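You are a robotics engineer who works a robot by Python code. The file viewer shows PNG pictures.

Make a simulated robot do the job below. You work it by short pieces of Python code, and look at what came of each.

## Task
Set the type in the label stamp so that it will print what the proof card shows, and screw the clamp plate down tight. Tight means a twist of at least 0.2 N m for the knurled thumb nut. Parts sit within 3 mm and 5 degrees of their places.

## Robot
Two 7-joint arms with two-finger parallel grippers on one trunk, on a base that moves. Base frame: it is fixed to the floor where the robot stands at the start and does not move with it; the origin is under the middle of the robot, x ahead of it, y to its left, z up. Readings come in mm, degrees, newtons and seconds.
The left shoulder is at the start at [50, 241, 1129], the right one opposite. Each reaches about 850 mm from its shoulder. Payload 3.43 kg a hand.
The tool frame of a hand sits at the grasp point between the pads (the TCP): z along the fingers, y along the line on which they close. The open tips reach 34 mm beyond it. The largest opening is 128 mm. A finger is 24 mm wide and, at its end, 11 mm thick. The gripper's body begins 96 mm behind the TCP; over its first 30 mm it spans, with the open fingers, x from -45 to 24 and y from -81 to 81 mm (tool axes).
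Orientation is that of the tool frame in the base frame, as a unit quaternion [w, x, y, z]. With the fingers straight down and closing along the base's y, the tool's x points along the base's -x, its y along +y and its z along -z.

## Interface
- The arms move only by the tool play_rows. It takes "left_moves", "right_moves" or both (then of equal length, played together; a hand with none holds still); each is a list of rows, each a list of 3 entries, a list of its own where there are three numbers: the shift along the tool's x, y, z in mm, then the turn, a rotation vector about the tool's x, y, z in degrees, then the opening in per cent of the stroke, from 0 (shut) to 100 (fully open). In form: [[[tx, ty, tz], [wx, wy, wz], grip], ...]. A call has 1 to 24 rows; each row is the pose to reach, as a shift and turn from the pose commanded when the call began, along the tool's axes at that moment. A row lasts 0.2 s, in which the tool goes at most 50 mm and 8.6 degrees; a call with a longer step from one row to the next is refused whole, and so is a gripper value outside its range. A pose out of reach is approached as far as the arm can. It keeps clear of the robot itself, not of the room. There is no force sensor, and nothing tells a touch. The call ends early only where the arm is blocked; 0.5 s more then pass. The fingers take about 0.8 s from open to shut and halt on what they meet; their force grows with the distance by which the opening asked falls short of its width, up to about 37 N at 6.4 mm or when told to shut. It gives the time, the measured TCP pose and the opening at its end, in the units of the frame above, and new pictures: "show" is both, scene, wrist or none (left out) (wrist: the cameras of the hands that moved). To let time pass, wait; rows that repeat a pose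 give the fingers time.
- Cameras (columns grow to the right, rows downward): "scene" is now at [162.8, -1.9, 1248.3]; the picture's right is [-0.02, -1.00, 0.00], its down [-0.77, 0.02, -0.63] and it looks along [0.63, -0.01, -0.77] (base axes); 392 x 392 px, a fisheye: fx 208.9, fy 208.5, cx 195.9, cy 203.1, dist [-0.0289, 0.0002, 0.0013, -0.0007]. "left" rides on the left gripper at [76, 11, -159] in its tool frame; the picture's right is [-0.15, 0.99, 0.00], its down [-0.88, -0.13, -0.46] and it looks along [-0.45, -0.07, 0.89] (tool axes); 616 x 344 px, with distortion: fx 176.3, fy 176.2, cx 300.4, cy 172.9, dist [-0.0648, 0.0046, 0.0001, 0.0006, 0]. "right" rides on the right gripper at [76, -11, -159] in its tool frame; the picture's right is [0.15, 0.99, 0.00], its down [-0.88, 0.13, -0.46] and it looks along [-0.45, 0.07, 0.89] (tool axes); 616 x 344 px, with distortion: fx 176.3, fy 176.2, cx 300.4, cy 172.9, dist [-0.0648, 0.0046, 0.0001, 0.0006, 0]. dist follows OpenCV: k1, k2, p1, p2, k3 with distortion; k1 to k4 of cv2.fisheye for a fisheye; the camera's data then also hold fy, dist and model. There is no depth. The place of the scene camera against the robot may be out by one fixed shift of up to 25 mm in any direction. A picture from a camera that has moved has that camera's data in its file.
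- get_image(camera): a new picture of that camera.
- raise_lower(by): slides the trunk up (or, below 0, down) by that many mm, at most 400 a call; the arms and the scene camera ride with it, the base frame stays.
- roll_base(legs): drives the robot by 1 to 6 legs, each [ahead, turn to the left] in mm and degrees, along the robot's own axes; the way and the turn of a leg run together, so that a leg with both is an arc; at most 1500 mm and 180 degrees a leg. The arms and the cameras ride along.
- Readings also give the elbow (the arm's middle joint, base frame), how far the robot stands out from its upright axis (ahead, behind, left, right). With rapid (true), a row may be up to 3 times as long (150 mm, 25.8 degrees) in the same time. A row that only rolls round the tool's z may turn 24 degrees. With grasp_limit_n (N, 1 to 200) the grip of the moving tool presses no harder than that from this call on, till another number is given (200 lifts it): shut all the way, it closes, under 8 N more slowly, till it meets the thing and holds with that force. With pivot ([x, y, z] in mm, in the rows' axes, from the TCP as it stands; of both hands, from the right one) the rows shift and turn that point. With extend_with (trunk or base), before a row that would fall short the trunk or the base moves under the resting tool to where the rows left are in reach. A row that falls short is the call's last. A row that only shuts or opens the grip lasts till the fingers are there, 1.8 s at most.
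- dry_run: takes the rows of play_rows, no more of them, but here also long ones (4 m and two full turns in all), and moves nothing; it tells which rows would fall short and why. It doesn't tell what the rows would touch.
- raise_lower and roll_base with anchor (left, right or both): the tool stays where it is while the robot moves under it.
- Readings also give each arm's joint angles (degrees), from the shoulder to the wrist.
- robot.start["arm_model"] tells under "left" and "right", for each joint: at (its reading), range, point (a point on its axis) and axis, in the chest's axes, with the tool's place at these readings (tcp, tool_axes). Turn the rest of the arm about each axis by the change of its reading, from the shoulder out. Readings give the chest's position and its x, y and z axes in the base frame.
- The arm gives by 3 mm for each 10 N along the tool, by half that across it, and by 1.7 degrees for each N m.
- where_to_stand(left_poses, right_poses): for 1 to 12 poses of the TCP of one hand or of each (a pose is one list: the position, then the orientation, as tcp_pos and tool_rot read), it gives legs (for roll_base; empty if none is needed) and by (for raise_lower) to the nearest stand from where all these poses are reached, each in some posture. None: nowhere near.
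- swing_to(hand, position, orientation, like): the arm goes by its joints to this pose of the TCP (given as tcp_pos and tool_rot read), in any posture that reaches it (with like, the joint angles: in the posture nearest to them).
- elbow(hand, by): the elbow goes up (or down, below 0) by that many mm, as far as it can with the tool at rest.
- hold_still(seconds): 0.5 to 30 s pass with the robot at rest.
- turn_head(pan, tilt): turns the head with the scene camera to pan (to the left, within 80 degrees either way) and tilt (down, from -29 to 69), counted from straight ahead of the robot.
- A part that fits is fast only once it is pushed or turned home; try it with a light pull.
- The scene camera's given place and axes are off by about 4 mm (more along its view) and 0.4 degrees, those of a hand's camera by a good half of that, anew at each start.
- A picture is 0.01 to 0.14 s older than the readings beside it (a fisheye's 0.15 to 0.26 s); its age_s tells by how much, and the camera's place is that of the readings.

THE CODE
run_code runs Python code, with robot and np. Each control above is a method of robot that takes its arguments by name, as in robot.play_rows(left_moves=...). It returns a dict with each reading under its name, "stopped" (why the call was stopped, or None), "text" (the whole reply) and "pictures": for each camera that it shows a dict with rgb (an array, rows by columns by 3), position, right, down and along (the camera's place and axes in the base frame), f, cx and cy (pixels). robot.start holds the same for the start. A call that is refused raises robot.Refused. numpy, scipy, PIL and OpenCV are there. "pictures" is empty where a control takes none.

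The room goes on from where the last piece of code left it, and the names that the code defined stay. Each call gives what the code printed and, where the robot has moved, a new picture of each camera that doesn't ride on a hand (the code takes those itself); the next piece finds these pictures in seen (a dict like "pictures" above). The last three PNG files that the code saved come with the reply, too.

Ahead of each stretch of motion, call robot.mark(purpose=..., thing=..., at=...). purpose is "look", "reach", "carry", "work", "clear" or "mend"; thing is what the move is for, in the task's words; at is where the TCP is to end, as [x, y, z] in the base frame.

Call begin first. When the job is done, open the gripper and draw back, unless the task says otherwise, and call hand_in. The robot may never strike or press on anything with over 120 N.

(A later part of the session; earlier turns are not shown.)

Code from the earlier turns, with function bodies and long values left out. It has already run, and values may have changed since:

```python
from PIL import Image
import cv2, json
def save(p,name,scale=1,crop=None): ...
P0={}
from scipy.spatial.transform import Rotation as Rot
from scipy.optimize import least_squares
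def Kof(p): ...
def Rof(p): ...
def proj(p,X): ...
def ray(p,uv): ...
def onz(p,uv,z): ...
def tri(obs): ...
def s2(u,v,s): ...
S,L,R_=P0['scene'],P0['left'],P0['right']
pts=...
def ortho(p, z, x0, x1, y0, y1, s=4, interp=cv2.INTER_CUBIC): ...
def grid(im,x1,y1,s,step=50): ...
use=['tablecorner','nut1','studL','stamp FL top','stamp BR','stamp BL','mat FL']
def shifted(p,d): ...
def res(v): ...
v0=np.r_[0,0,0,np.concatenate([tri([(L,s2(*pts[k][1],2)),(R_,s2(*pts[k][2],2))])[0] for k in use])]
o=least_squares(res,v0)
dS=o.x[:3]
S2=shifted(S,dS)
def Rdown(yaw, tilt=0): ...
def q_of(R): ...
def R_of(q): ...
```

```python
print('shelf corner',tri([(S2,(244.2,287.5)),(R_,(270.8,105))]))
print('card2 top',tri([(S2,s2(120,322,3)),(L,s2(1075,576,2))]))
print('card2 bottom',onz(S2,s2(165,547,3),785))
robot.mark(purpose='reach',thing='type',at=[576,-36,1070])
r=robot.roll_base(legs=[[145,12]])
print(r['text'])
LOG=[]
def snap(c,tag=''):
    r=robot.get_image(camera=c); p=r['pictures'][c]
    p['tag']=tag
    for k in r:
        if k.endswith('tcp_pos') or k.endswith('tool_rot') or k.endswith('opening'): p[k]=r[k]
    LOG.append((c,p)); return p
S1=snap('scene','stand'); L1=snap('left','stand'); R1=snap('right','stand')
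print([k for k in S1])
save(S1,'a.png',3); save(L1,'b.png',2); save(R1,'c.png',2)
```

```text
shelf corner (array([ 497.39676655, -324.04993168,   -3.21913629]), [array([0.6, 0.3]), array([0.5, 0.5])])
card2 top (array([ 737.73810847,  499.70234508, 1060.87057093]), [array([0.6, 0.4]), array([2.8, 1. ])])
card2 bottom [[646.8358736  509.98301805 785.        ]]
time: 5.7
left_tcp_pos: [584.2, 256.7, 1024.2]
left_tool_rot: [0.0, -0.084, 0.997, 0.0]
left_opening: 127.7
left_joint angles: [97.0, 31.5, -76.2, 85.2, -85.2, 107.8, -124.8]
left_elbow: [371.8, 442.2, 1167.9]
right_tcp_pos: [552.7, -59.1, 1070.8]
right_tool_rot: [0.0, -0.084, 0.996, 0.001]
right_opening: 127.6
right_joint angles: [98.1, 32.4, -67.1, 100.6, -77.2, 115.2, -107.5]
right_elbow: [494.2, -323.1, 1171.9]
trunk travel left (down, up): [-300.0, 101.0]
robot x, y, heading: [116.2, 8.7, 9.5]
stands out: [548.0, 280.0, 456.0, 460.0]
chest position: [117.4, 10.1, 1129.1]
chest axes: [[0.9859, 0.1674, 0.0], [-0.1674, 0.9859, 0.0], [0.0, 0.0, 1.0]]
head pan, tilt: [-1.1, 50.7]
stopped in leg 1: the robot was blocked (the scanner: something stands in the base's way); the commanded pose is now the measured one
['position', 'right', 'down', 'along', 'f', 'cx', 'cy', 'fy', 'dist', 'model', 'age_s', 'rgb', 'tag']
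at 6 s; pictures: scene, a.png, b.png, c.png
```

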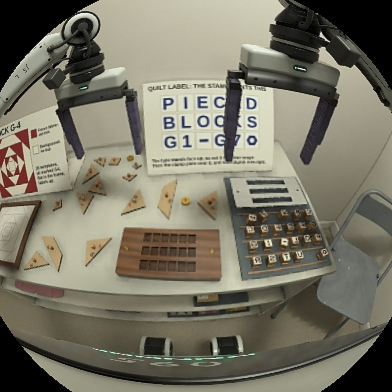

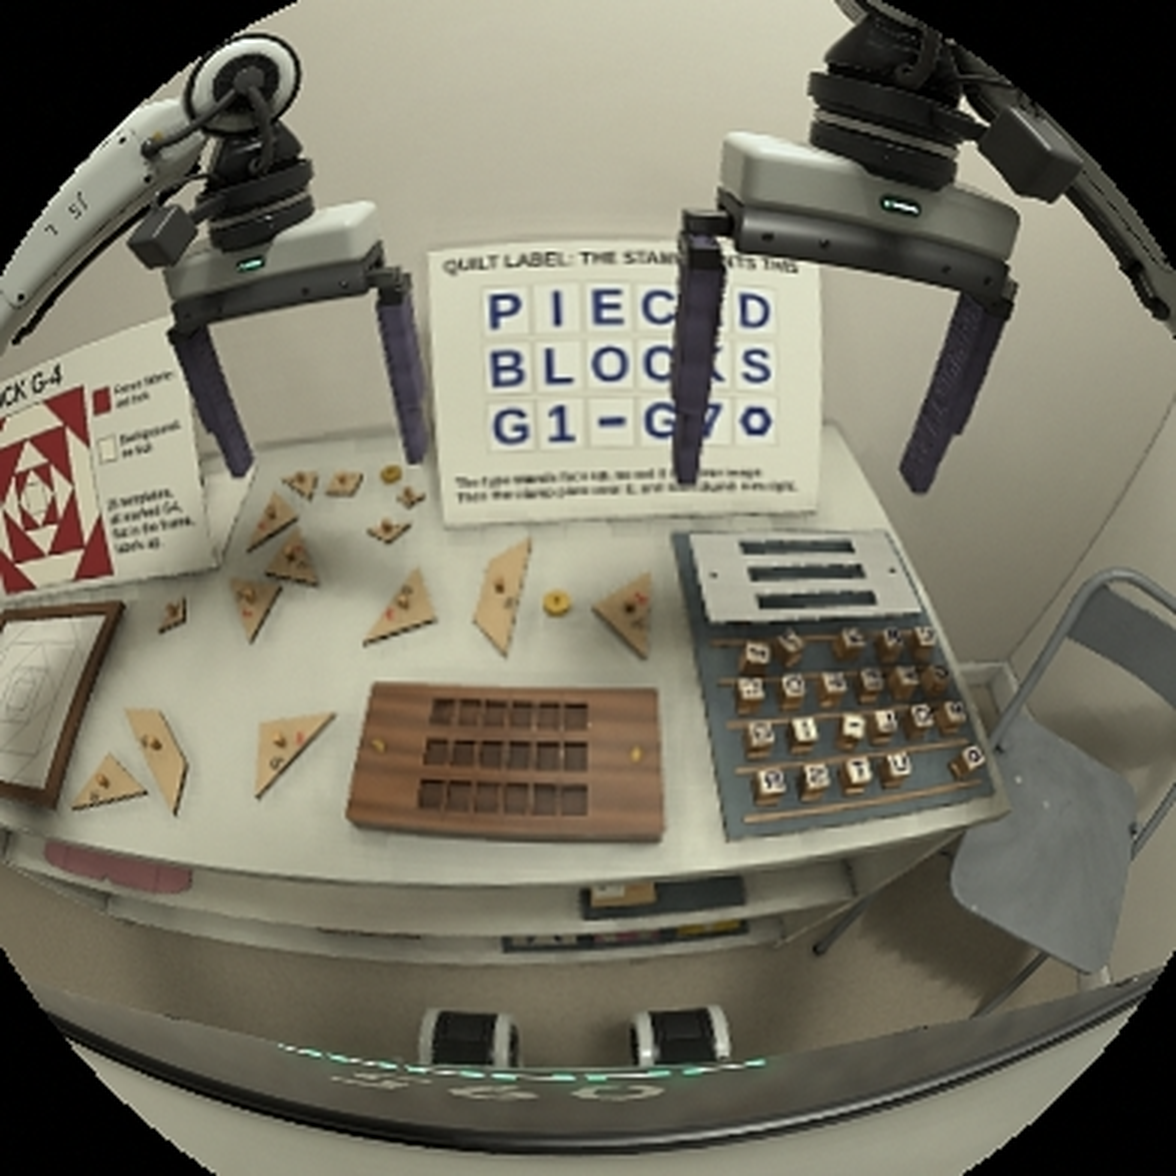

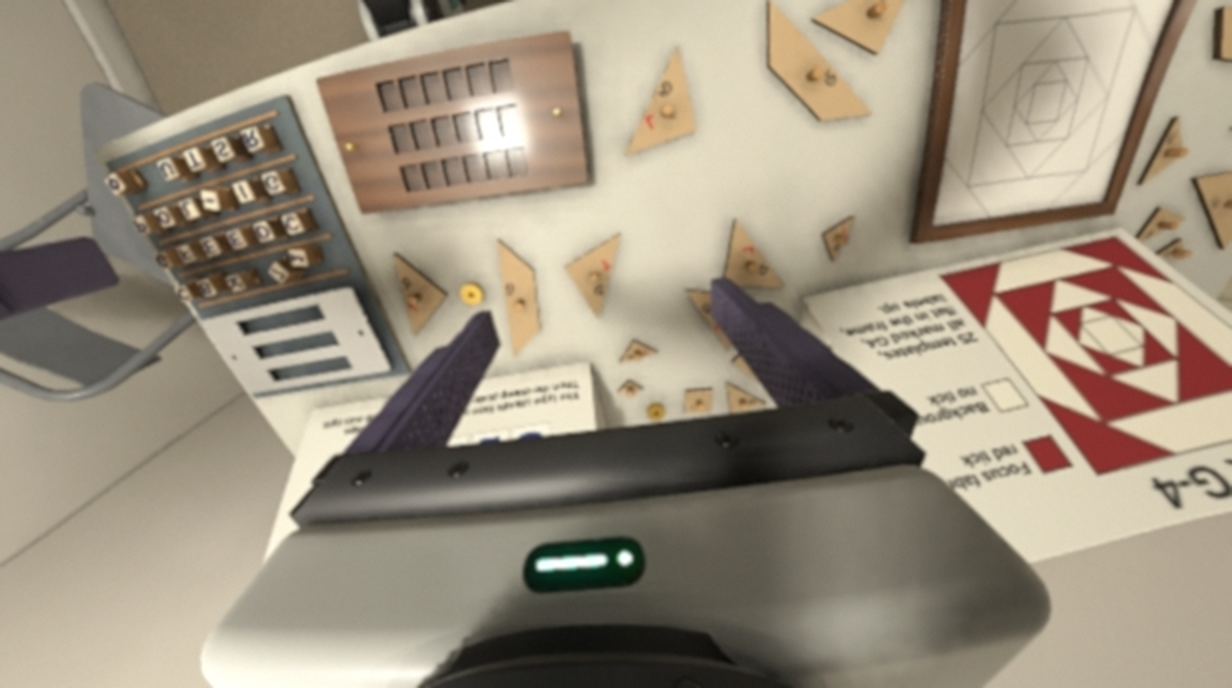

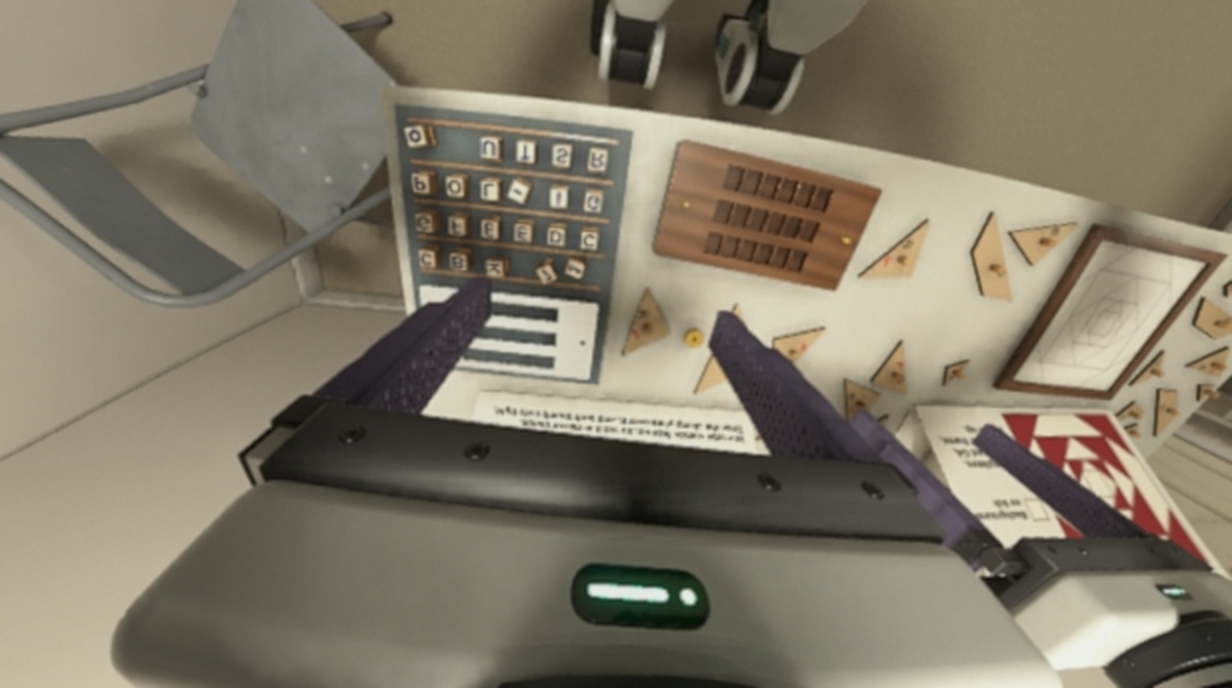

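```python
ST=r
def avg(c,n=6,tag=''):
    ps=[robot.get_image(camera=c)['pictures'][c] for i in range(n)]
    p=dict(ps[-1]); p['rgb']=np.mean([np.asarray(q['rgb'],float) for q in ps],0); p['tag']=tag
    p['sd']=float(np.std([np.asarray(q['rgb'],float) for q in ps],0).mean())
    return p
R1=avg('right'); print(R1['sd'])
Image.fromarray(grid(ortho(R1,815,430,680,-320,-40,4.2),680,-40,4.2)).save('a.png')
im=Image.fromarray(R1['rgb'].astype(np.uint8)).crop((220,185,400,235)).rotate(180).resize((1440,400),Image.LANCZOS); im.save('b.png')
save(S1,'c.png',9,(135,75,280,180))
```

```text
6.676224013517273
at 6 s; pictures: a.png, b.png, c.png
```

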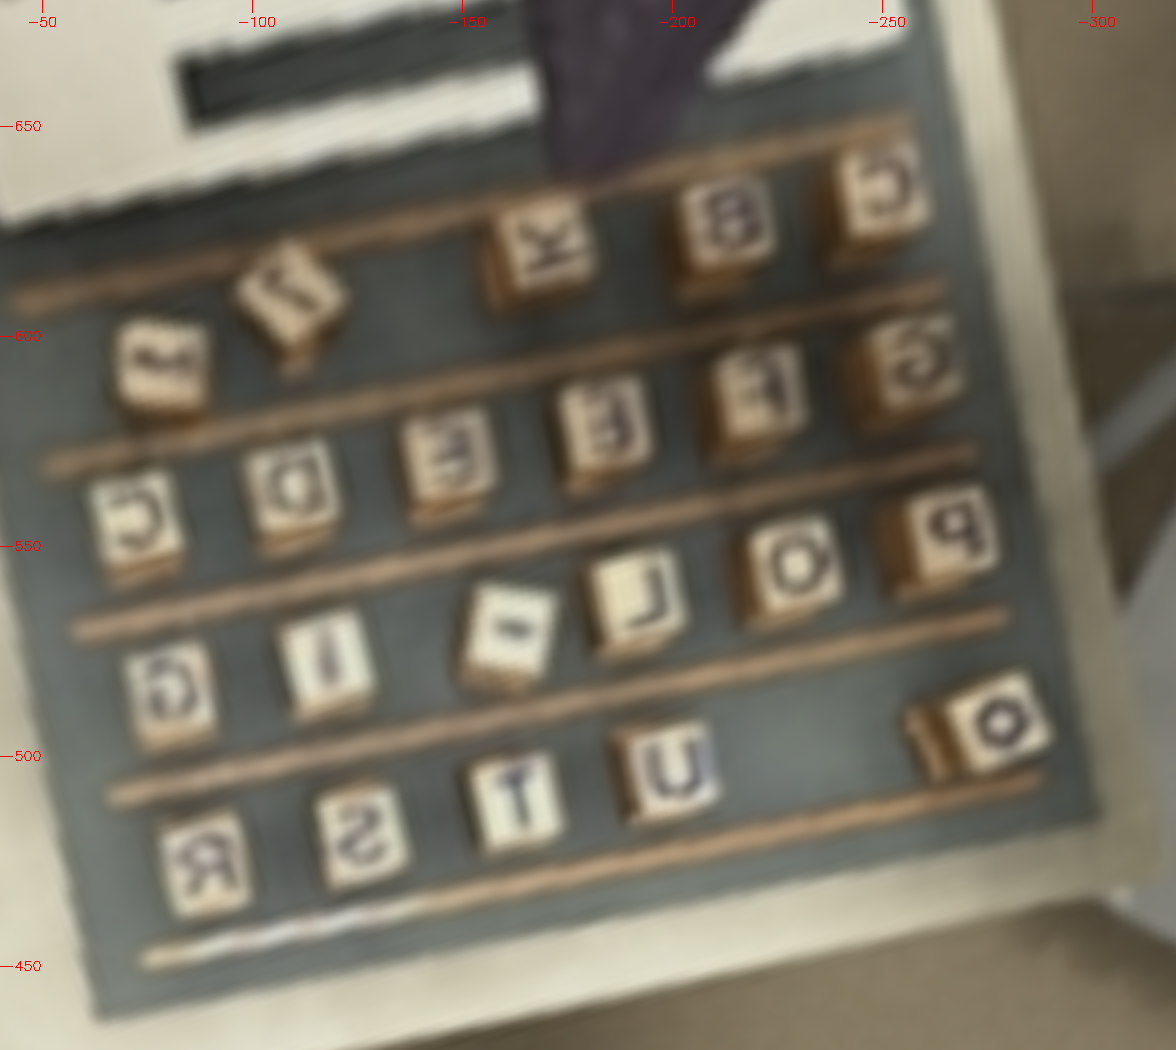

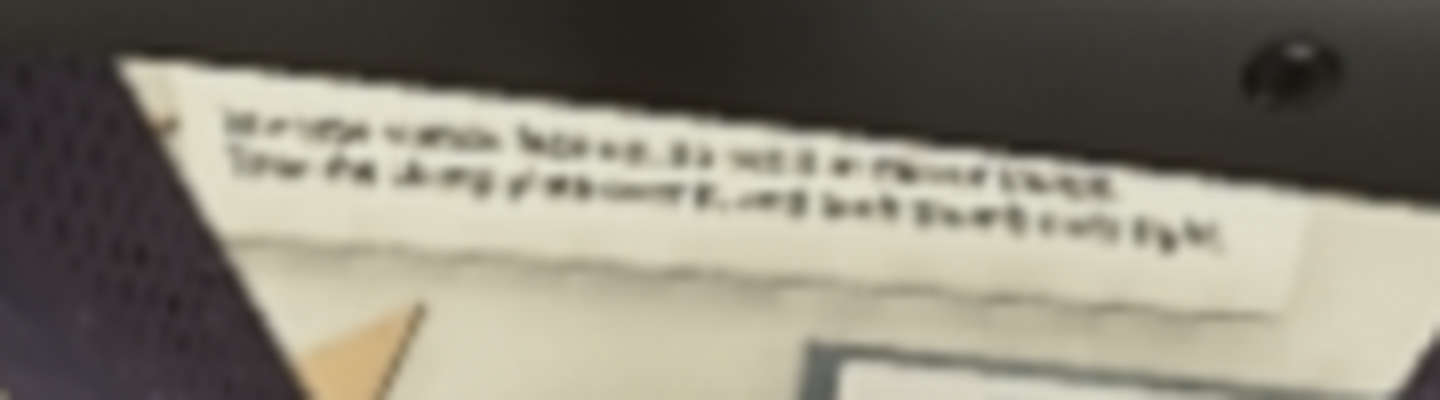

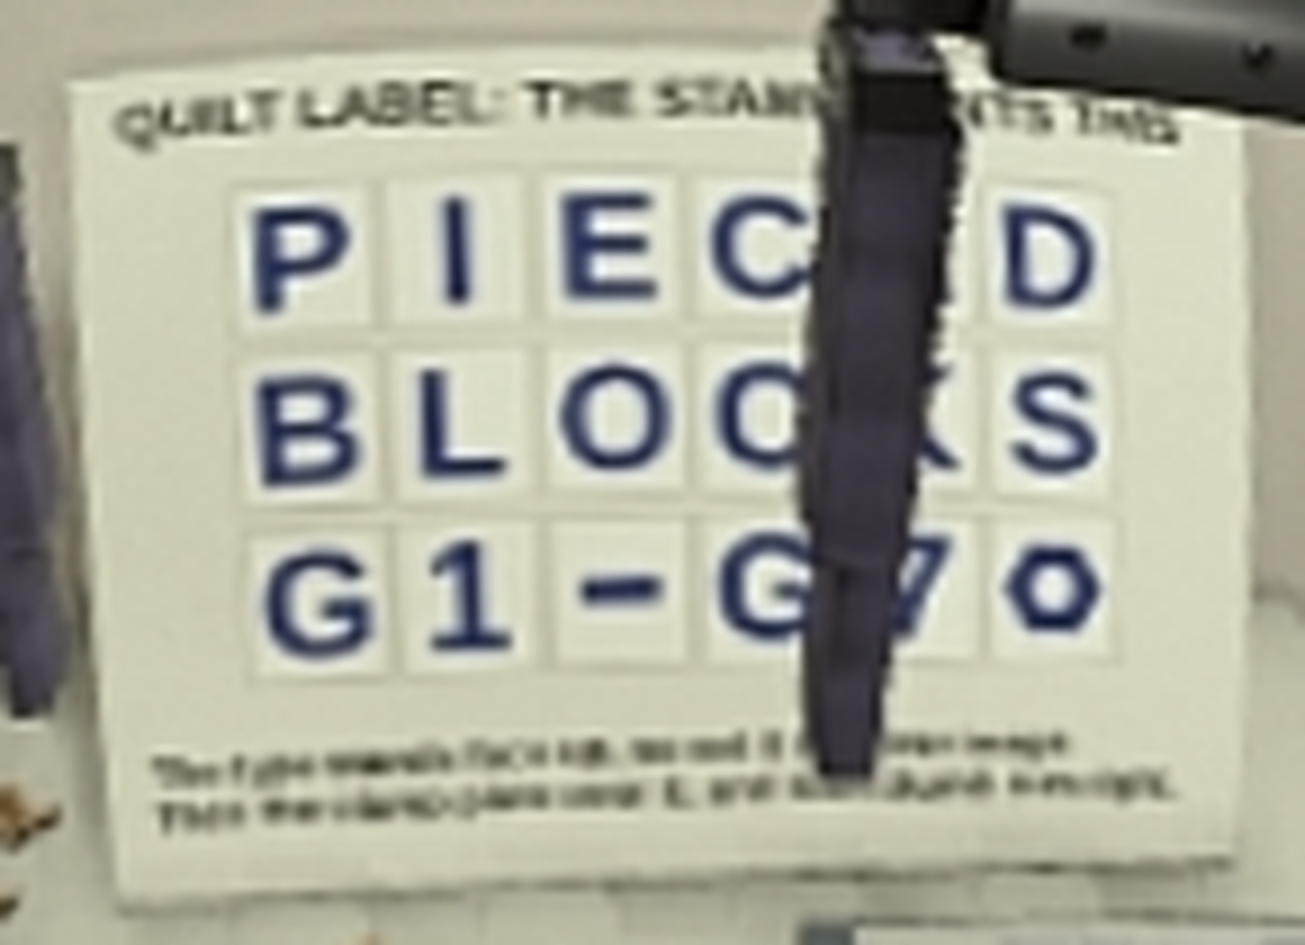

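```python
from scipy.spatial.transform import Slerp
CMD={h:[np.array(ST[h+'_tcp_pos'],float),R_of(ST[h+'_tool_rot']),100.] for h in('left','right')}
def yaw_of(R):
    y=R.as_matrix()[:,1]; return float(np.degrees(np.arctan2(-y[0],y[1])))
def pct(mm): return float(np.clip(mm/128*100,0,100))
def dense(start,wps,blend=25):
    # wps: (pos,Rot,grip[,vmax mm/row]) ; polyline with rounded corners; returns samples
    P=[np.array(start[0],float)]+[np.array(w[0],float) for w in wps]
    Rs=[start[1]]+[w[1] for w in wps]; G=[start[2]]+[w[2] for w in wps]
    V=[(w[3] if len(w)>3 else 44) for w in wps]
    n=len(wps); T=np.linspace(0,n,n*200+1); out=[]
    seg=[np.linalg.norm(P[i+1]-P[i]) for i in range(n)]
    def lin(t):
        i=min(int(t),n-1); return P[i]+(P[i+1]-P[i])*(t-i)
    for t in T:
        i=min(int(t),n-1); f=t-i; p=lin(t)
        for k in range(1,n):
            if seg[k-1]<1e-6 or seg[k]<1e-6: continue
            b=min(blend,seg[k-1]*.5,seg[k]*.5); ta=k-b/seg[k-1]; tb=k+b/seg[k]
            if ta<t<tb:
                s=.5*(t-ta)/(k-ta) if t<k else .5+.5*(t-k)/(tb-k)
                p=(1-s)**2*lin(ta)+2*s*(1-s)*P[k]+s*s*lin(tb)
        rv=(Rs[i].inv()*Rs[i+1]).as_rotvec()
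        out.append((p,Rs[i]*Rot.from_rotvec(rv*f),G[i]+(G[i+1]-G[i])*f,V[i]))
    return out
def timed(D,wmax=7.8,n=None):
    c=[0]
    for a,b in zip(D[:-1],D[1:]):
        c.append(c[-1]+max(np.linalg.norm(b[0]-a[0])/b[3],np.degrees((a[1].inv()*b[1]).magnitude())/wmax,1e-6))
    c=np.array(c); tot=c[-1]
    N=max(1,int(np.ceil(tot+ (1.0 if tot>1 else 0)))) if n is None else n
    w=np.ones(N)
    if N>2: w[0]=w[-1]=.5
    s=np.cumsum(w)/w.sum()*tot
    return [D[min(np.searchsorted(c,x-1e-9),len(D)-1)][:3] for x in s[:-1]]+[D[-1][:3]]
def rows_of(start,poses):
    return [[[float(x) for x in start[1].inv().apply(p-start[0])],[float(x) for x in np.degrees((start[1].inv()*R).as_rotvec())],float(np.clip(g,0,100))] for p,R,g in poses]
LAST={}
def play(poses,**kw):
    # poses: {hand:[(p,R,g),...]}
    global ST
    N=max(len(v) for v in poses.values())
    for i in range(0,N,24):
        a={h+'_moves':rows_of(CMD[h],v[i:i+24]) for h,v in poses.items()}
        ST=robot.play_rows(**a,**kw)
        for h,v in poses.items():
            e=v[i:i+24][-1]; CMD[h]=[np.array(e[0],float),e[1],e[2]]
        if ST['stopped'] or 'short' in ST['text']:
            print('!!',ST['text']); return False
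    return True
def plan(right=None,left=None,blend=25,wmax=7.8):
    D={h:dense(CMD[h],w,blend) for h,w in(('right',right),('left',left)) if w}
    N=max(len(timed(d,wmax)) for d in D.values())
    return {h:timed(d,wmax,N) for h,d in D.items()}
def go(right=None,left=None,blend=25,wmax=7.8,**kw): return play(plan(right,left,blend,wmax),**kw)
def dry(right=None,left=None,blend=25):
    ps=plan(right,left,blend); N=len(list(ps.values())[0])
    idx=sorted(set(np.linspace(0,N-1,min(N,24)).round().astype(int)))
    return N,robot.dry_run(**{h+'_moves':rows_of(CMD[h],[v[i] for i in idx]) for h,v in ps.items()})['text']
def meas(h): return np.array(ST[h+'_tcp_pos'],float),R_of(ST[h+'_tool_rot']),ST[h+'_opening']
def rep(h):
    p,R,o=meas(h); e=np.degrees((R*CMD[h][1].inv()).as_rotvec())
    print(h,'t',ST['time'],'pos',p,'err',(p-CMD[h][0]).round(1),'yaw %.1f'%yaw_of(R),'roterr',e.round(2),'open',o,'q',ST[h+'_joint angles'],'chest',ST['chest position'])
wr=[((552,-262,910),Rdown(-78),pct(32))]; wl=[((500,400,1030),Rdown(9.5),100)]
print(dry(wr,wl))
```

```text
(13, 'every row is in reach')
at 6 s; pictures: scene
```

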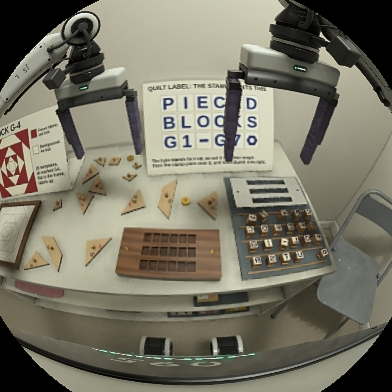

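```python
def pic(c,tag=''):
    p=robot.get_image(camera=c)['pictures'][c]; p['tag']=tag; p['cam']=c
    if c!='scene': p['tcp']=meas(c)
    PICS.append(p); return p
PICS=[]
R1=LOG[2][1]
robot.mark(purpose='reach',thing='type P',at=[552,-262,910])
go(wr,wl); rep('right'); rep('left')
R2=pic('right','hoverP'); L2=pic('left','park'); S3=pic('scene','hoverP')
save(R2,'a.png',2); save(L2,'b.png',2)
Image.fromarray(grid(ortho(R2,815,430,680,-320,-40,4.2),680,-40,4.2)).save('c.png')
```

```text
right t 8.8 pos [ 553.2 -262.5  910.7] err [ 1.2 -0.5  0.7] yaw -78.1 roterr [ 0.07  0.09 -0.07] open 32.0 q [95.2, 74.4, -92.4, 118.0, -87.3, 91.7, -48.6] chest [117.9, 9.7, 1128.1]
left t 8.8 pos [ 499.8  399.7 1029.9] err [-0.2 -0.3 -0.1] yaw 9.6 roterr [0.   0.   0.13] open 127.7 q [104.9, 59.5, -84.1, 100.1, -78.9, 107.0, -137.4] chest [117.9, 9.7, 1128.1]
at 9 s; pictures: scene, a.png, b.png, c.png
```

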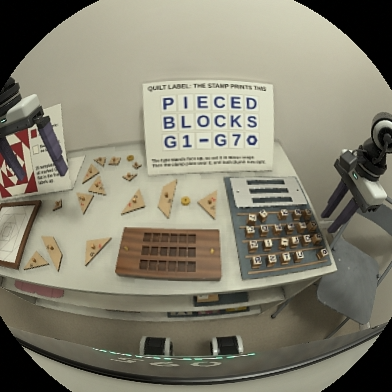

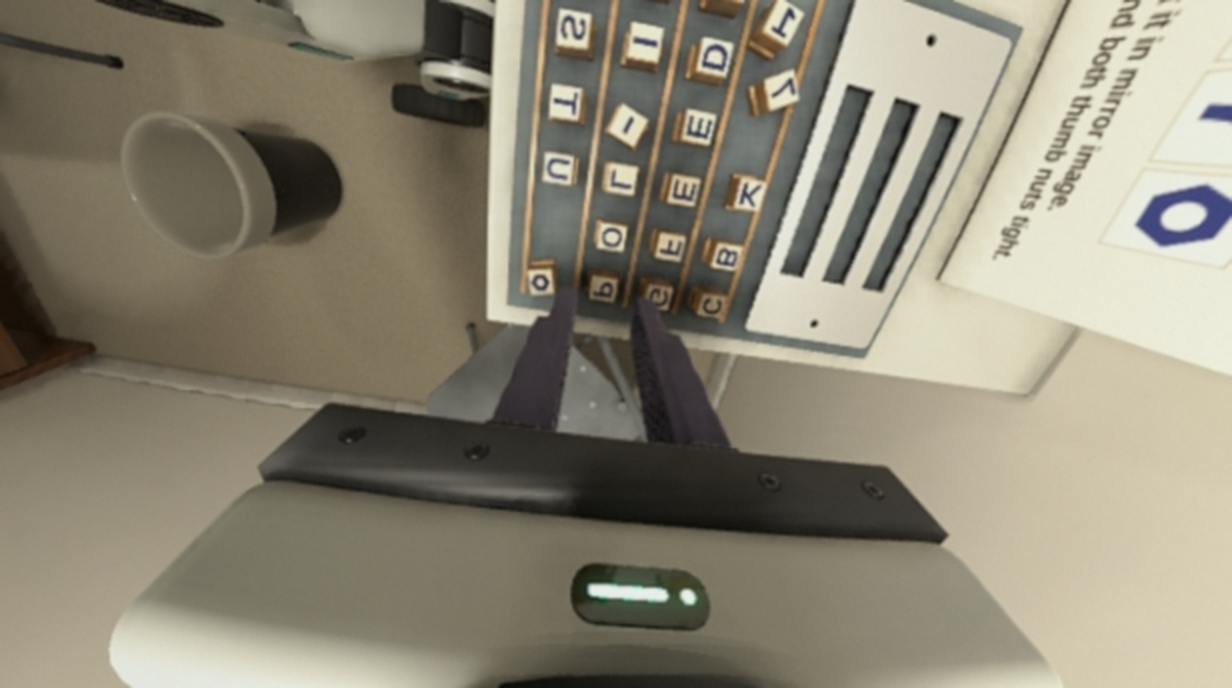

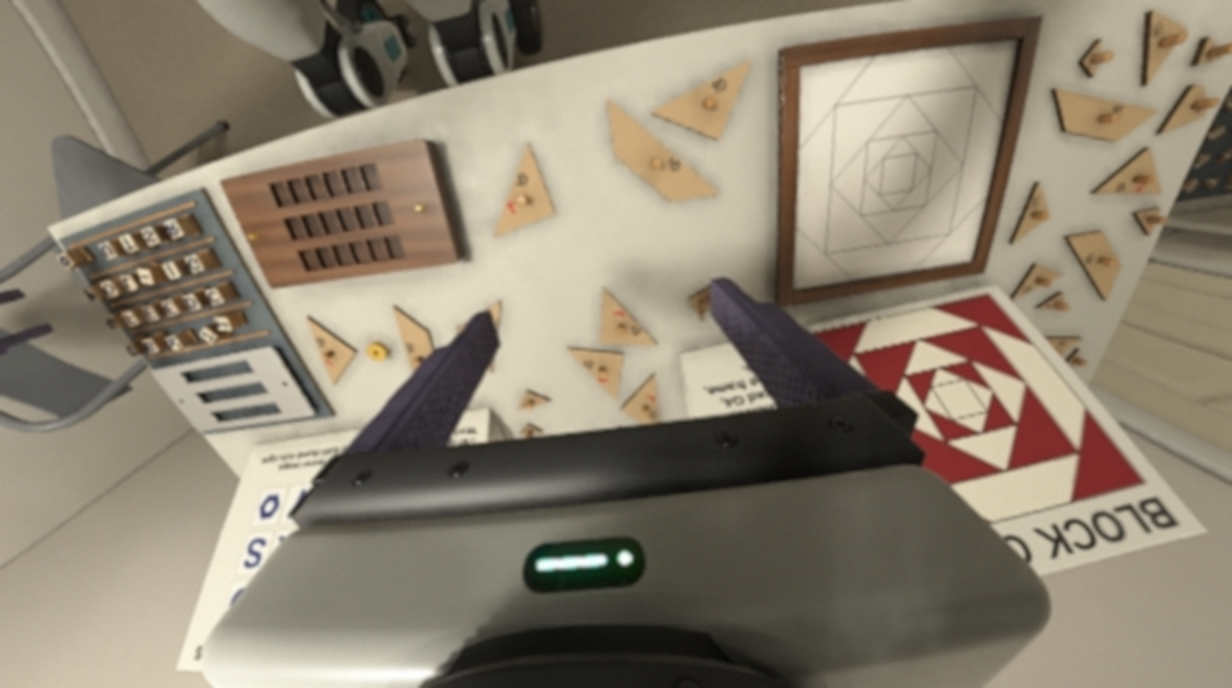

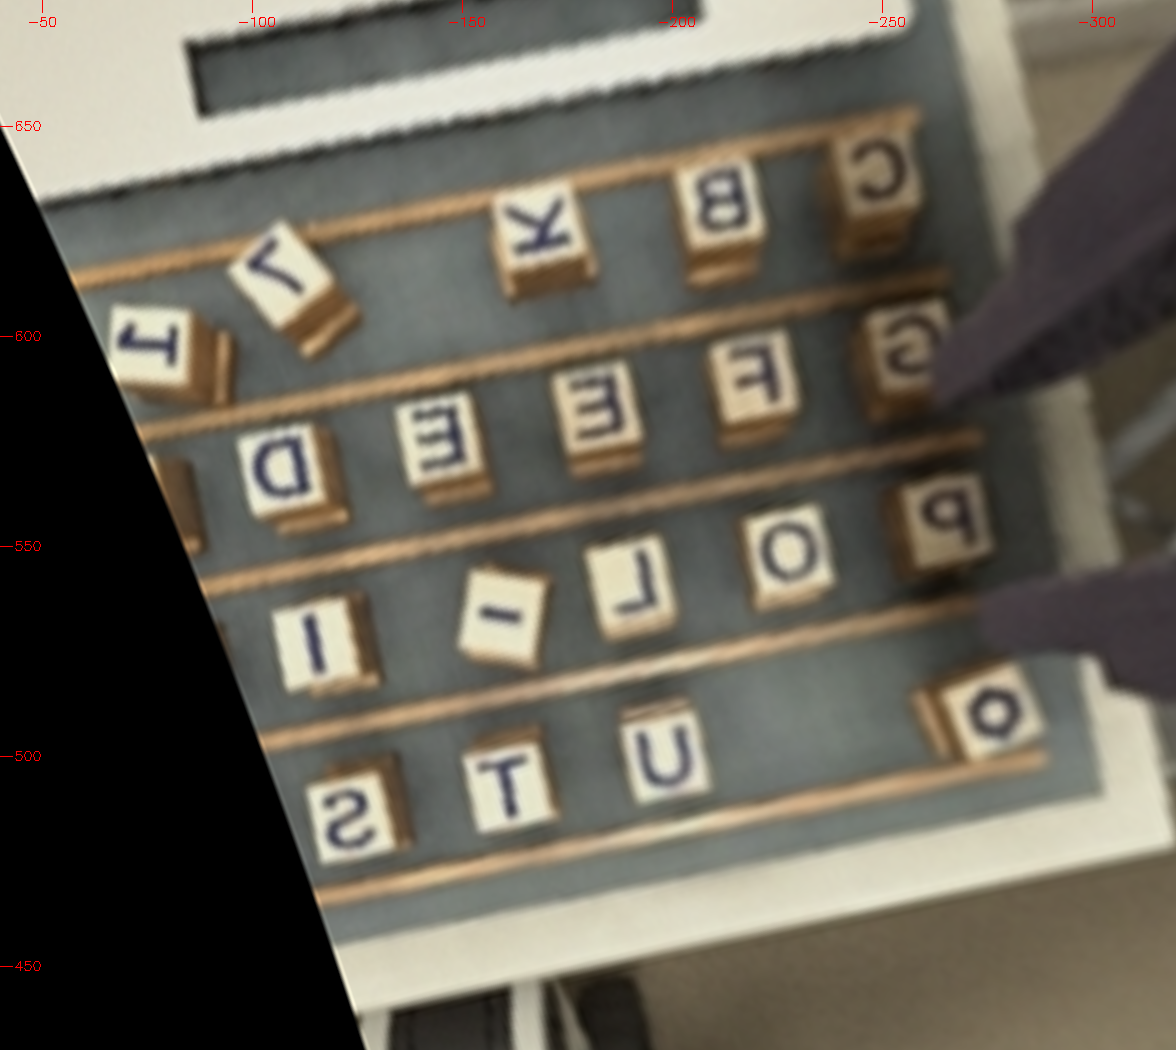

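```python
save(R2,'a.png',10,(310,0,420,110))
save(R2,'b.png',10,(250,100,380,190))
save(S3,'c.png',12,(230,195,340,285))
```

```text
at 9 s; pictures: a.png, b.png, c.png
```

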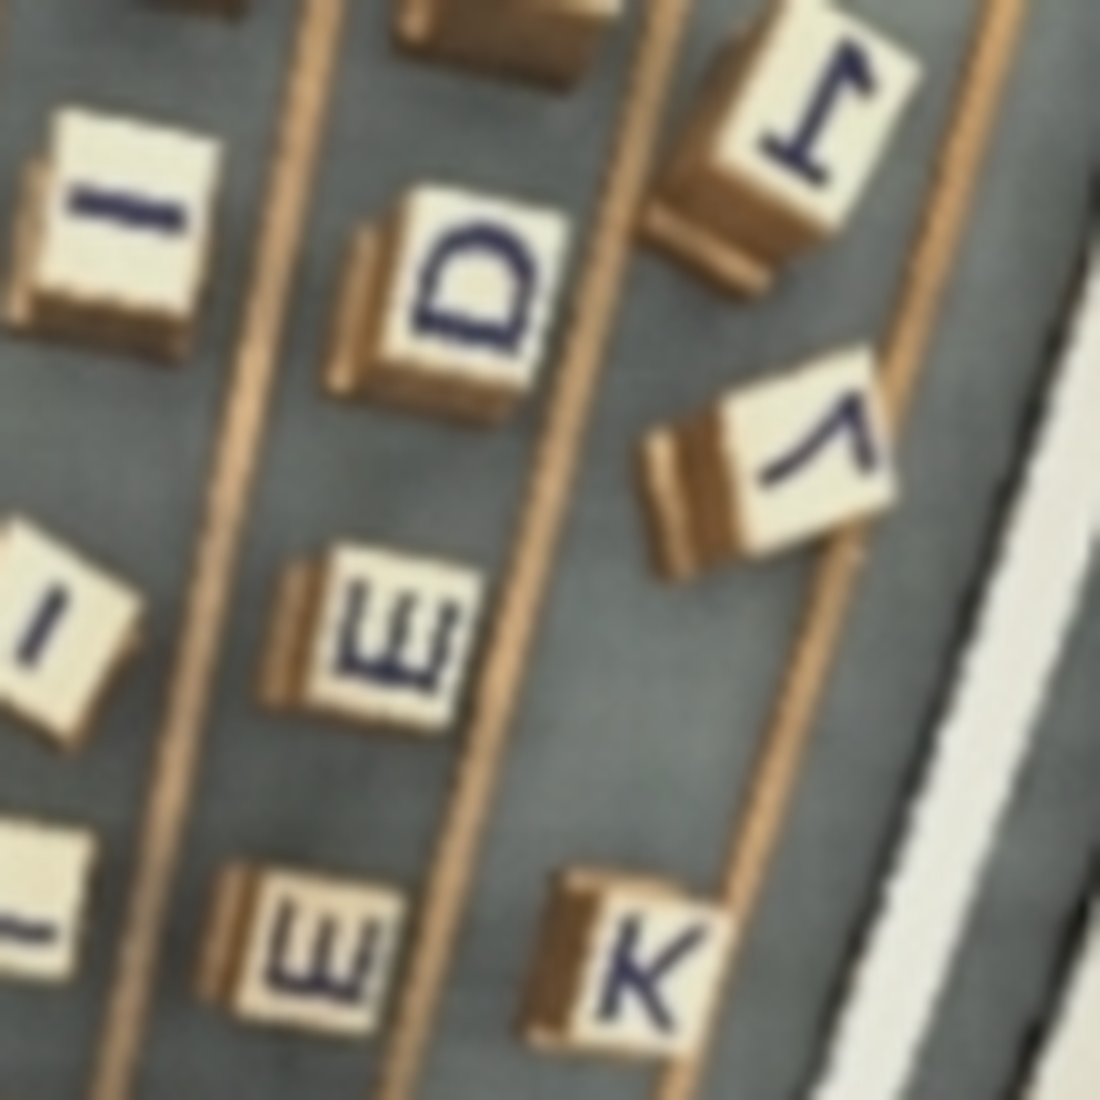

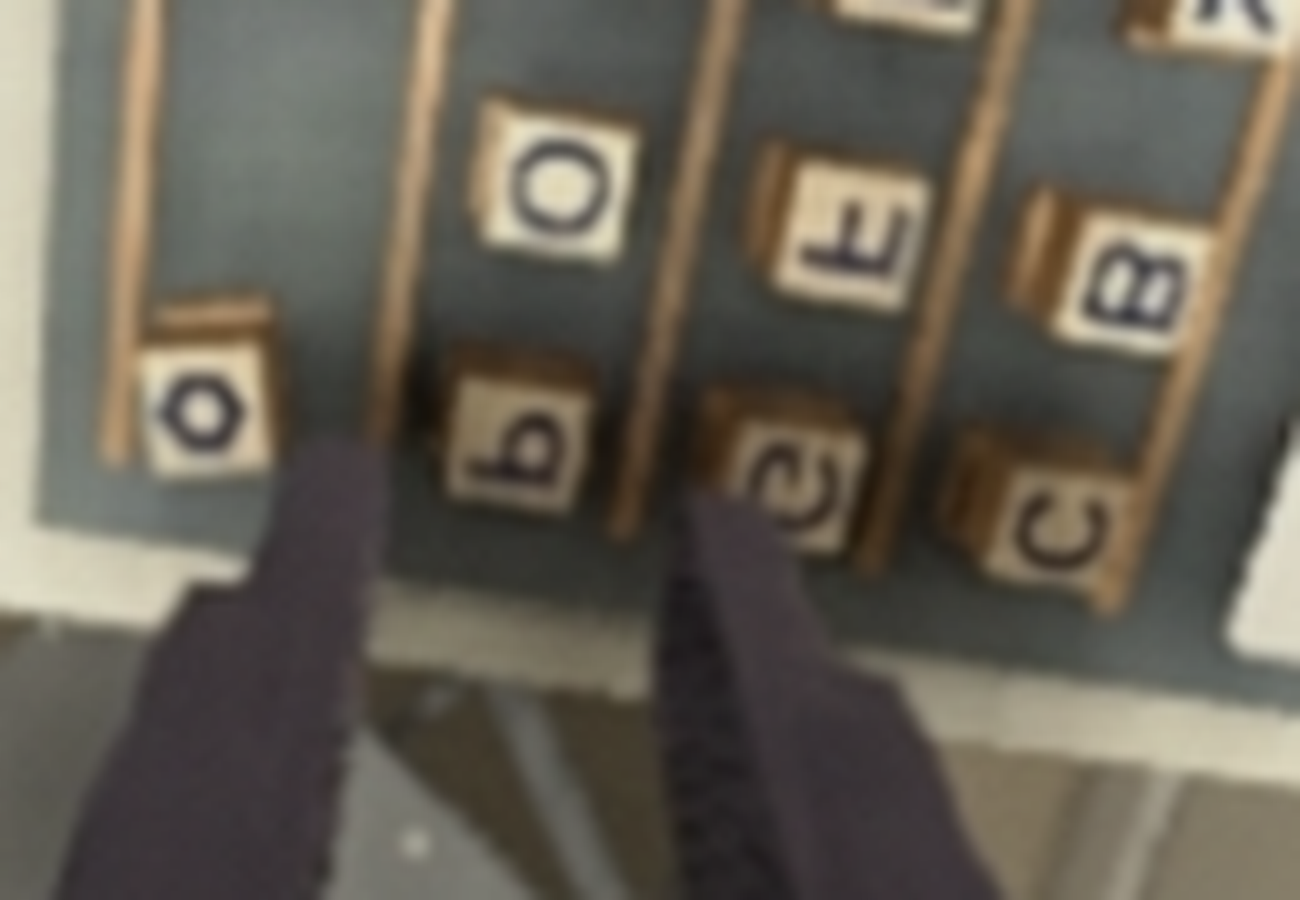

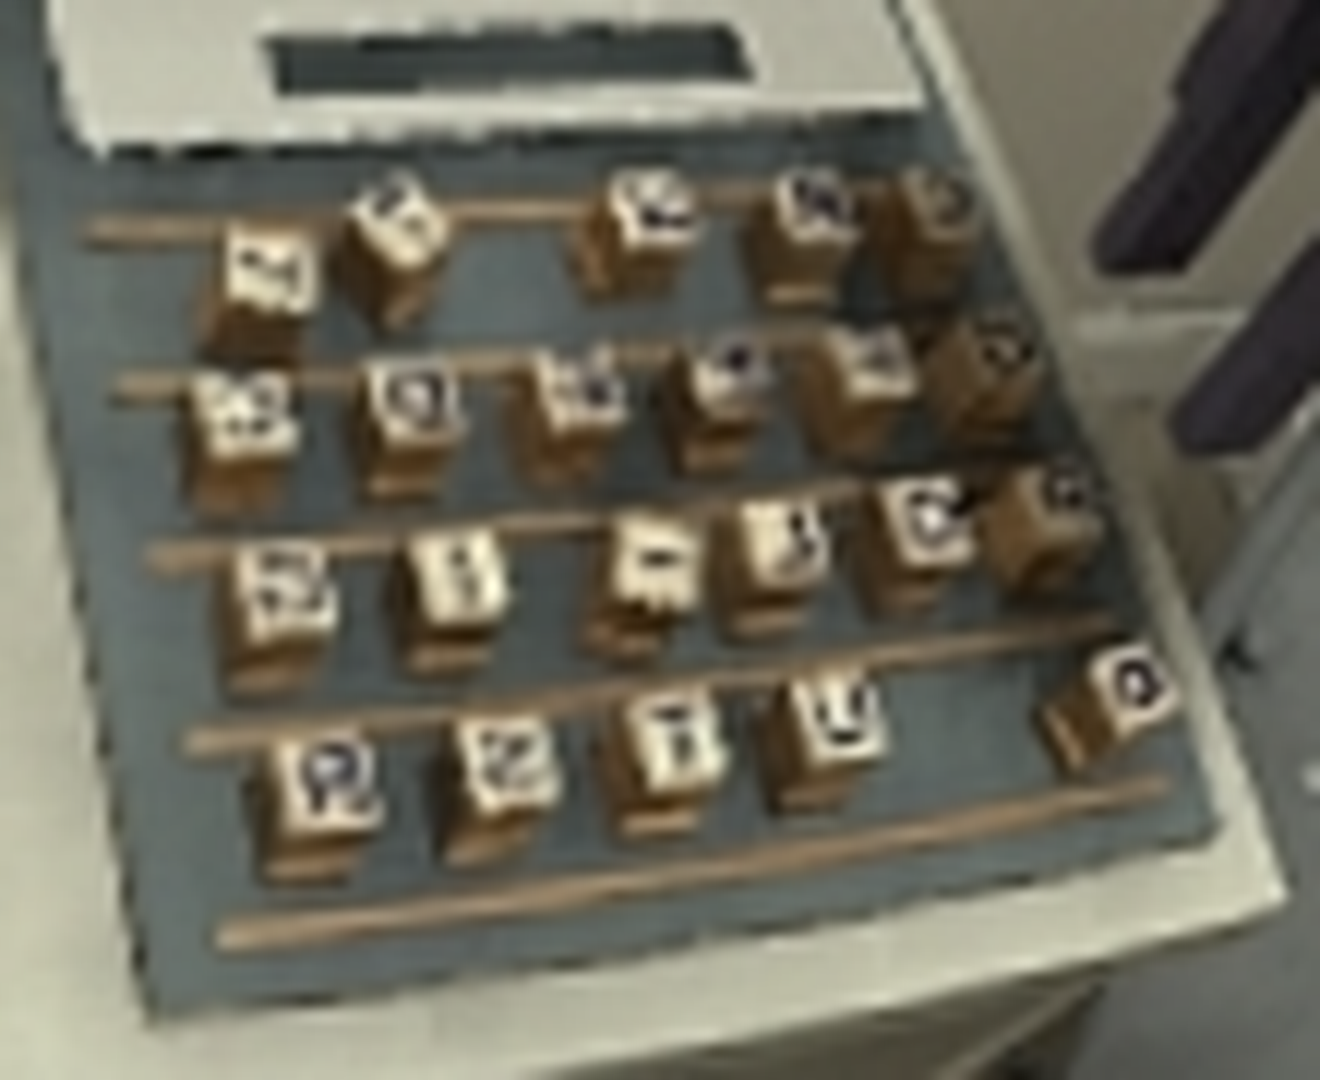

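```python
from scipy.ndimage import map_coordinates, gaussian_filter1d
pt,Rt,_=R2['tcp']; print('cam in tool',Rt.inv().apply(R2['position']-pt).round(2)); print((Rof(R2)@Rt.as_matrix()).round(4))
def o2w(c,r,x1=680,y1=-40,s=4.2): return np.array([x1-r/s,y1-c/s,815.])
# glyph centres in the two top-down views (R1, R2) and turn of the glyph's up from +x
T={'1':((161,364),(153,345),88),'7':((291,292),(279,278),45),'K':((543,241),(537,224),102),'B':((728,217),(720,200),12),'C1':((883,188),(876,170),12),
'C2':((135,519),None,12),'D':((294,485),(283,470),12),'E1':((451,454),(439,438),12),'E2':((605,420),(597,404),12),'F':((760,389),(753,375),12),'G1':((917,359),(907,346),12),
'G2':((170,691),None,12),'I':((329,660),(315,645),12),'-':((513,631),(501,616),-10),'L':((639,594),(630,582),12),'O':((799,563),(789,551),12),'P':((950,531),(946,520),12),
'R':((205,865),None,12),'S':((362,832),(350,819),12),'T':((517,801),(507,789),12),'U':((674,768),(666,757),12),'hex':((999,721),(994,712),113)}
Z=[]
for k,(a,b,yw) in T.items():
    if b:
        X,e=tri([(R1,proj(R1,o2w(*a))[0]),(R2,proj(R2,o2w(*b))[0])]); Z.append(X[2]); print(k,X.round(1),e)
print(np.mean(Z))
```

```text
cam in tool [  77.06  -10.14 -159.47]
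[[ 0.1429  0.9897  0.001 ]
 [-0.8814  0.1278 -0.4547]
 [-0.4502  0.0641  0.8906]]
1 [594.5 -78.4 818.9] [array([-0.3,  0.9]), array([-1.8, -0.7])]
7 [ 609.7 -108.9  822.5] [array([-0.2,  0.6]), array([-1.1, -0.5])]
K [ 622.1 -168.2  821.8] [array([-0.3,  0.7]), array([-1.2, -0.7])]
B [ 625.6 -210.   827.3] [array([-0.3,  0.6]), array([-0.9, -0.7])]
C1 [ 630.2 -243.9  832.6] [array([-0.4,  0.5]), array([-0.8, -0.8])]
D [ 565.3 -109.5  820.5] [array([-0.1,  0.8]), array([-1.6, -0.4])]
E1 [ 572.3 -146.1  822.5] [array([-0.1,  0.9]), array([-1.6, -0.5])]
E2 [ 580.5 -182.5  821.3] [array([-0.1,  0.9]), array([-1.4, -0.5])]
F [ 587.1 -218.4  822.8] [array([-0.1,  0.7]), array([-1.1, -0.4])]
G1 [ 591.7 -251.7  831. ] [array([-0.1,  0.7]), array([-1. , -0.4])]
I [ 524.4 -117.3  820.7] [array([-0. ,  1.1]), array([-1.9, -0.2])]
- [ 531.2 -160.5  820.2] [array([0.1, 1. ]), array([-1.7, -0.1])]
L [ 539.6 -190.5  819.3] [array([0.1, 0.8]), array([-1.3, -0.1])]
O [ 546.7 -227.5  820.9] [array([0.1, 0.9]), array([-1.3, -0. ])]
P [ 555.  -266.1  813.9] [array([0.2, 0.7]), array([-0.9,  0.1])]
S [ 483.7 -125.   818.3] [array([0.2, 1. ]), array([-1.7,  0.2])]
T [ 490.8 -161.8  817.3] [array([0.2, 0.9]), array([-1.5,  0.2])]
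U [ 498.5 -199.4  815.9] [array([0.3, 0.8]), array([-1.2,  0.3])]
hex [ 509.4 -279.1  810.3] [array([0.4, 0.5]), array([-0.7,  0.4])]
820.9413110374874
at 9 s; pictures: none, as the robot has not moved
```

```python
r=robot.get_image(camera='right'); print({k:v for k,v in r.items() if k!='pictures'})
for i in range(3):
    q=robot.get_image(camera='right')['pictures']['right']
    print(q['position'],q['along'],q['right'],q['age_s'],np.abs(q['rgb'].astype(float)-R2['rgb']).mean(),q['rgb'].mean())
print(R2['position'],R2['along'],R2['right'],R2['age_s'],R2['rgb'].mean())
def shiftof(a,b,box):
    x0,y0,x1,y1=box
    A=cv2.cvtColor(np.asarray(a['rgb']).astype(np.uint8),cv2.COLOR_RGB2GRAY)[y0:y1,x0:x1].astype(np.float32)
    B=cv2.cvtColor(np.asarray(b['rgb']).astype(np.uint8),cv2.COLOR_RGB2GRAY)[y0:y1,x0:x1].astype(np.float32)
    W=np.eye(2,3,dtype=np.float32); cv2.findTransformECC(A,B,W,cv2.MOTION_TRANSLATION); return W[:,2]
print(shiftof(R2,q,(260,10,420,140)))
print(ST['text'])
print([ (c,p['position'],p['age_s']) for c,p in LOG])
```

```text
{'stopped': None, 'text': 'taken', 'taken': ''}
[ 527.6 -189.4 1070.3] [ 0.1544 -0.4261 -0.8915] [ 0.9388  0.3444 -0.0021] 0.068 9.00711013792409 140.23044869374812
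[ 527.6 -189.4 1070.3] [ 0.1544 -0.4261 -0.8915] [ 0.9388  0.3444 -0.0021] 0.068 3.7423518826135105 127.49250132135306
[ 527.6 -189.4 1070.3] [ 0.1544 -0.4261 -0.8915] [ 0.9388  0.3444 -0.0021] 0.068 8.829144329507702 140.05253007651262
[ 527.6 -189.4 1070.3] [ 0.1544 -0.4261 -0.8915] [ 0.9388  0.3444 -0.0021] 0.068 131.22367833232659
[-0.00040296  0.00172427]
time: 8.8
left_tcp_pos: [499.8, 399.7, 1029.9]
left_tool_rot: [0.0, -0.084, 0.997, 0.0]
left_opening: 127.7
left_joint angles: [104.9, 59.5, -84.1, 100.1, -78.9, 107.0, -137.4]
left_elbow: [249.1, 537.8, 1173.4]
right_tcp_pos: [553.2, -262.5, 910.7]
right_tool_rot: [-0.001, 0.63, 0.777, 0.0]
right_opening: 32.0
right_joint angles: [95.2, 74.4, -92.4, 118.0, -87.3, 91.7, -48.6]
right_elbow: [356.8, -491.0, 1138.3]
left joints allow a turn about the tool's z of: [30.0, -310.0]
right joints allow a turn about the tool's z of: [220.0, -120.0]
trunk travel left (down, up): [-300.0, 101.0]
robot x, y, heading: [116.2, 8.7, 9.5]
stands out: [490.0, 280.0, 563.0, 597.0]
chest position: [117.9, 9.7, 1128.1]
chest axes: [[0.9859, 0.1674, 0.0], [-0.1674, 0.9859, 0.0001], [0.0, 0.0, 1.0]]
head pan, tilt: [-1.1, 50.7]
[('scene', array([ 278.6,   35.5, 1248.3]), 0.249), ('left', array([ 506.3,  252.8, 1183.8]), 0.076), ('right', array([ 481. ,  -82.4, 1228.3]), 0.082)]
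at 9 s; pictures: none, as the robot has not moved
```

```python
def lin(p):
    if 'lin' not in p: p['lin']=(np.asarray(p['rgb'],float)/255)**2.2
    return p['lin']
def cpose(p,d):
    # camera moved by d[:3] mm and turned by d[3:] degrees in its own axes
    q=dict(p); R=Rof(p); q['position']=np.asarray(p['position'],float)+np.asarray(d[:3])@R
    Rn=(R.T@Rot.from_rotvec(np.radians(d[3:6])).as_matrix()).T
    q['right'],q['down'],q['along']=Rn; return q
def rect(cx,cy,z,yaw,a,b,fr):
    # a: size along the glyph's up (yaw from +x), b: across. returns sample points, tangent, outward normal
    c,s=np.cos(np.radians(yaw)),np.sin(np.radians(yaw)); u=np.array([c,s,0]); v=np.array([-s,c,0]); C=np.array([cx,cy,z]); fr=np.asarray(fr)[:,None]
    P=np.vstack([C+u*a/2+v*b/2*fr,C-u*a/2+v*b/2*fr,C+v*b/2+u*a/2*fr,C-v*b/2+u*a/2*fr]); n=len(fr)
    return P,np.repeat([v,v,u,u],n,0),np.repeat([u,-u,v,-v],n,0)
def imnorm(p,P,Tn,N):
    uv=proj(p,P); t=proj(p,P+Tn*.5)-uv; t/=np.linalg.norm(t,axis=1)[:,None]; n=np.c_[t[:,1],-t[:,0]]
    n*=np.sign(((proj(p,P+N*.5)-uv)*n).sum(1))[:,None]; return uv,n
def find(img,uv,n,sign,w=2.0,rel=.25):
    s=np.arange(-w-1.5,w+1.51,.1); Q=uv[:,None,:]+s[None,:,None]*n[:,None,:]
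    v=map_coordinates(img,[Q[...,1],Q[...,0]],order=3,mode='nearest')
    g=sign*gaussian_filter1d(v,4,axis=1,order=1)*10; g[:,np.abs(s)>w]=-9
    i=g.argmax(1); k=np.arange(len(i)); gi=g[k,i]
    ok=(np.abs(s[i])<w-.15)&(gi>rel*v.max(1)*.5)&(uv[:,0]>3)&(uv[:,1]>3)&(uv[:,0]<img.shape[1]-4)&(uv[:,1]<img.shape[0]-4)
    a,b=g[k,np.maximum(i-1,0)],g[k,np.minimum(i+1,len(s)-1)]; off=np.where(ok,.5*(a-b)/np.minimum(a-2*gi+b,-1e-9),0)
    return uv+n*(s[i]+.1*off)[:,None],ok,gi
def draw(p,polys,crop,sc,name=None,dots=None):
    im=Image.fromarray(np.asarray(p['rgb']).astype(np.uint8)).crop(crop); im=np.array(im.resize((im.width*sc,im.height*sc),Image.BICUBIC))
    f=lambda uv:((uv-np.array(crop[:2])+.5)*sc-.5)
    for P in polys:
        P=np.asarray(P,float); cv2.polylines(im,[np.round(f(proj(p,P))*8).astype(np.int32)],True,(255,0,0),1,cv2.LINE_AA,3)
    if dots is not None:
        for d in f(np.asarray(dots)): cv2.circle(im,(int(round(d[0])),int(round(d[1]))),2,(0,255,0),-1)
    if name: Image.fromarray(im).save(name)
    return im
def corners(cx,cy,z,yaw,a,b):
    c,s=np.cos(np.radians(yaw)),np.sin(np.radians(yaw)); u=np.array([c,s,0]); v=np.array([-s,c,0]); C=np.array([cx,cy,z])
    return np.array([C+u*a/2+v*b/2,C+u*a/2-v*b/2,C-u*a/2-v*b/2,C-u*a/2+v*b/2])
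FR=np.array([-.75,-.55,-.3,0,.3,.55,.75])
def fitface(p,x,y,z,yaw,a=18.5,b=18.5,free=False,ws=(2.2,1.5,1.2),mask=None):
    img=lin(p)[...,2]; v=np.array([x,y,yaw,a,b],float)
    for w in ws:
        P,Tn,N=rect(v[0],v[1],z,v[2],v[3],v[4],FR); uv,n=imnorm(p,P,Tn,N); q,ok,g=find(img,uv,n,-1,w)
        if mask is not None: ok&=mask
        def f(u):
            P=rect(u[0],u[1],z,u[2],u[3],u[4],FR)[0]
            return np.r_[((proj(p,P)-q)*n).sum(1)[ok],(u[3:]-[a,b])*(.02 if free else 1),(u[:3]-[x,y,yaw])*.01]
        o=least_squares(f,v,loss='soft_l1',f_scale=.2); v=o.x
    return v,float(np.sqrt(np.mean(o.fun[:-5]**2))),int(ok.sum()),q,ok
FACE={}
for nm,p,j in(('R1',R1,0),('R2',R2,1)):
    polys=[];dots=[]
    for k,t in T.items():
        if t[j] is None: continue
        X=onz(p,proj(p,o2w(*t[j])),821)[0]
        v,e,n,q,ok=fitface(p,X[0],X[1],821,t[2],free=True); FACE[nm,k]=v
        print(nm,k,v.round(1),round(e,2),n); polys.append(corners(v[0],v[1],821,*v[2:])); dots+=list(q[ok])
    draw(p,polys,(195,55,315,150) if j==0 else (255,0,410,170),9 if j==0 else 7,'ab'[j]+'.png',dots)
```

```text
R1 1 [592.  -78.6  85.4  18.9  16.8] 0.18 28
R1 7 [ 608.6 -108.7   41.7   18.5   16.5] 0.17 28
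R1 K [ 620.2 -168.7  103.9   18.    17.9] 0.09 28
R1 B [ 625.6 -211.9    9.3   18.8   19.3] 0.16 28
R1 C1 [ 632.7 -248.3   10.3   18.7   18. ] 0.15 26
R1 C2 [555.5 -72.7  12.5  18.6  17.4] 0.13 28
R1 D [ 562.9 -109.6   11.3   18.5   18.6] 0.13 28
R1 E1 [ 570.2 -146.5   10.2   18.5   18.4] 0.12 27
R1 E2 [ 577.5 -183.    10.9   18.9   17.9] 0.15 26
R1 F [ 585.7 -219.4    8.7   18.6   17.6] 0.15 27
R1 G1 [ 592.7 -256.     8.8   19.    18.5] 0.17 26
R1 G2 [514.9 -80.7  10.3  19.7  17.9] 0.21 28
R1 I [ 522.6 -117.5   14.4   18.1   16.9] 0.22 28
R1 - [ 529.6 -160.5   -9.8   17.2   16.6] 0.08 28
R1 L [ 537.3 -190.9   12.    18.6   17.4] 0.11 28
R1 O [ 544.6 -227.6   13.3   18.9   18. ] 0.2 28
R1 P [ 552.4 -264.5   10.3   18.3   17.9] 0.21 28
R1 R [473.8 -89.1  10.   20.5  18.2] 0.21 28
R1 S [ 481.2 -125.5   11.3   19.6   17.4] 0.17 28
R1 T [ 489.3 -161.8   12.    18.7   16.9] 0.13 28
R1 U [ 496.6 -198.8   12.8   19.    18.2] 0.19 28
R1 hex [ 507.6 -275.2  113.6   18.6   17.1] 0.15 28
R2 1 [596.3 -78.   86.6  17.7  16.6] 0.07 22
R2 7 [ 612.8 -108.3   41.3   18.3   16.7] 0.19 28
R2 K [ 624.3 -168.5  102.6   18.3   17.3] 0.11 28
R2 B [ 629.6 -211.    11.9   18.6   17. ] 0.19 28
R2 C1 [ 636.7 -247.7   11.1   18.2   17. ] 0.31 28
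R2 D [ 567.4 -108.6   11.3   18.    16.8] 0.11 28
R2 E1 [ 574.6 -145.3   11.    18.1   16.7] 0.1 28
R2 E2 [ 581.8 -182.2   11.7   18.3   16.8] 0.1 28
R2 F [ 589.1 -218.8   11.2   18.1   16.7] 0.14 28
R2 G1 [ 596.  -255.7   10.7   18.1   17.8] 0.16 22
R2 I [ 526.8 -116.7   11.6   17.6   16.7] 0.16 28
R2 - [ 533.4 -160.    -9.1   17.8   16.8] 0.06 28
R2 L [ 541.  -190.    12.1   17.8   16.7] 0.1 26
R2 O [ 548.3 -226.8   11.8   18.    16.9] 0.21 28
R2 P [ 555.5 -263.8   11.1   18.4   17.2] 0.15 28
R2 S [ 486.2 -124.8   11.5   17.7   16.8] 0.14 28
R2 T [ 493.4 -161.4   11.5   17.8   16.9] 0.1 28
R2 U [ 500.4 -198.1   11.2   18.    16.8] 0.1 28
R2 hex [ 511.  -274.4  112.    18.1   16.7] 0.2 28
at 9 s; pictures: a.png, b.png
```

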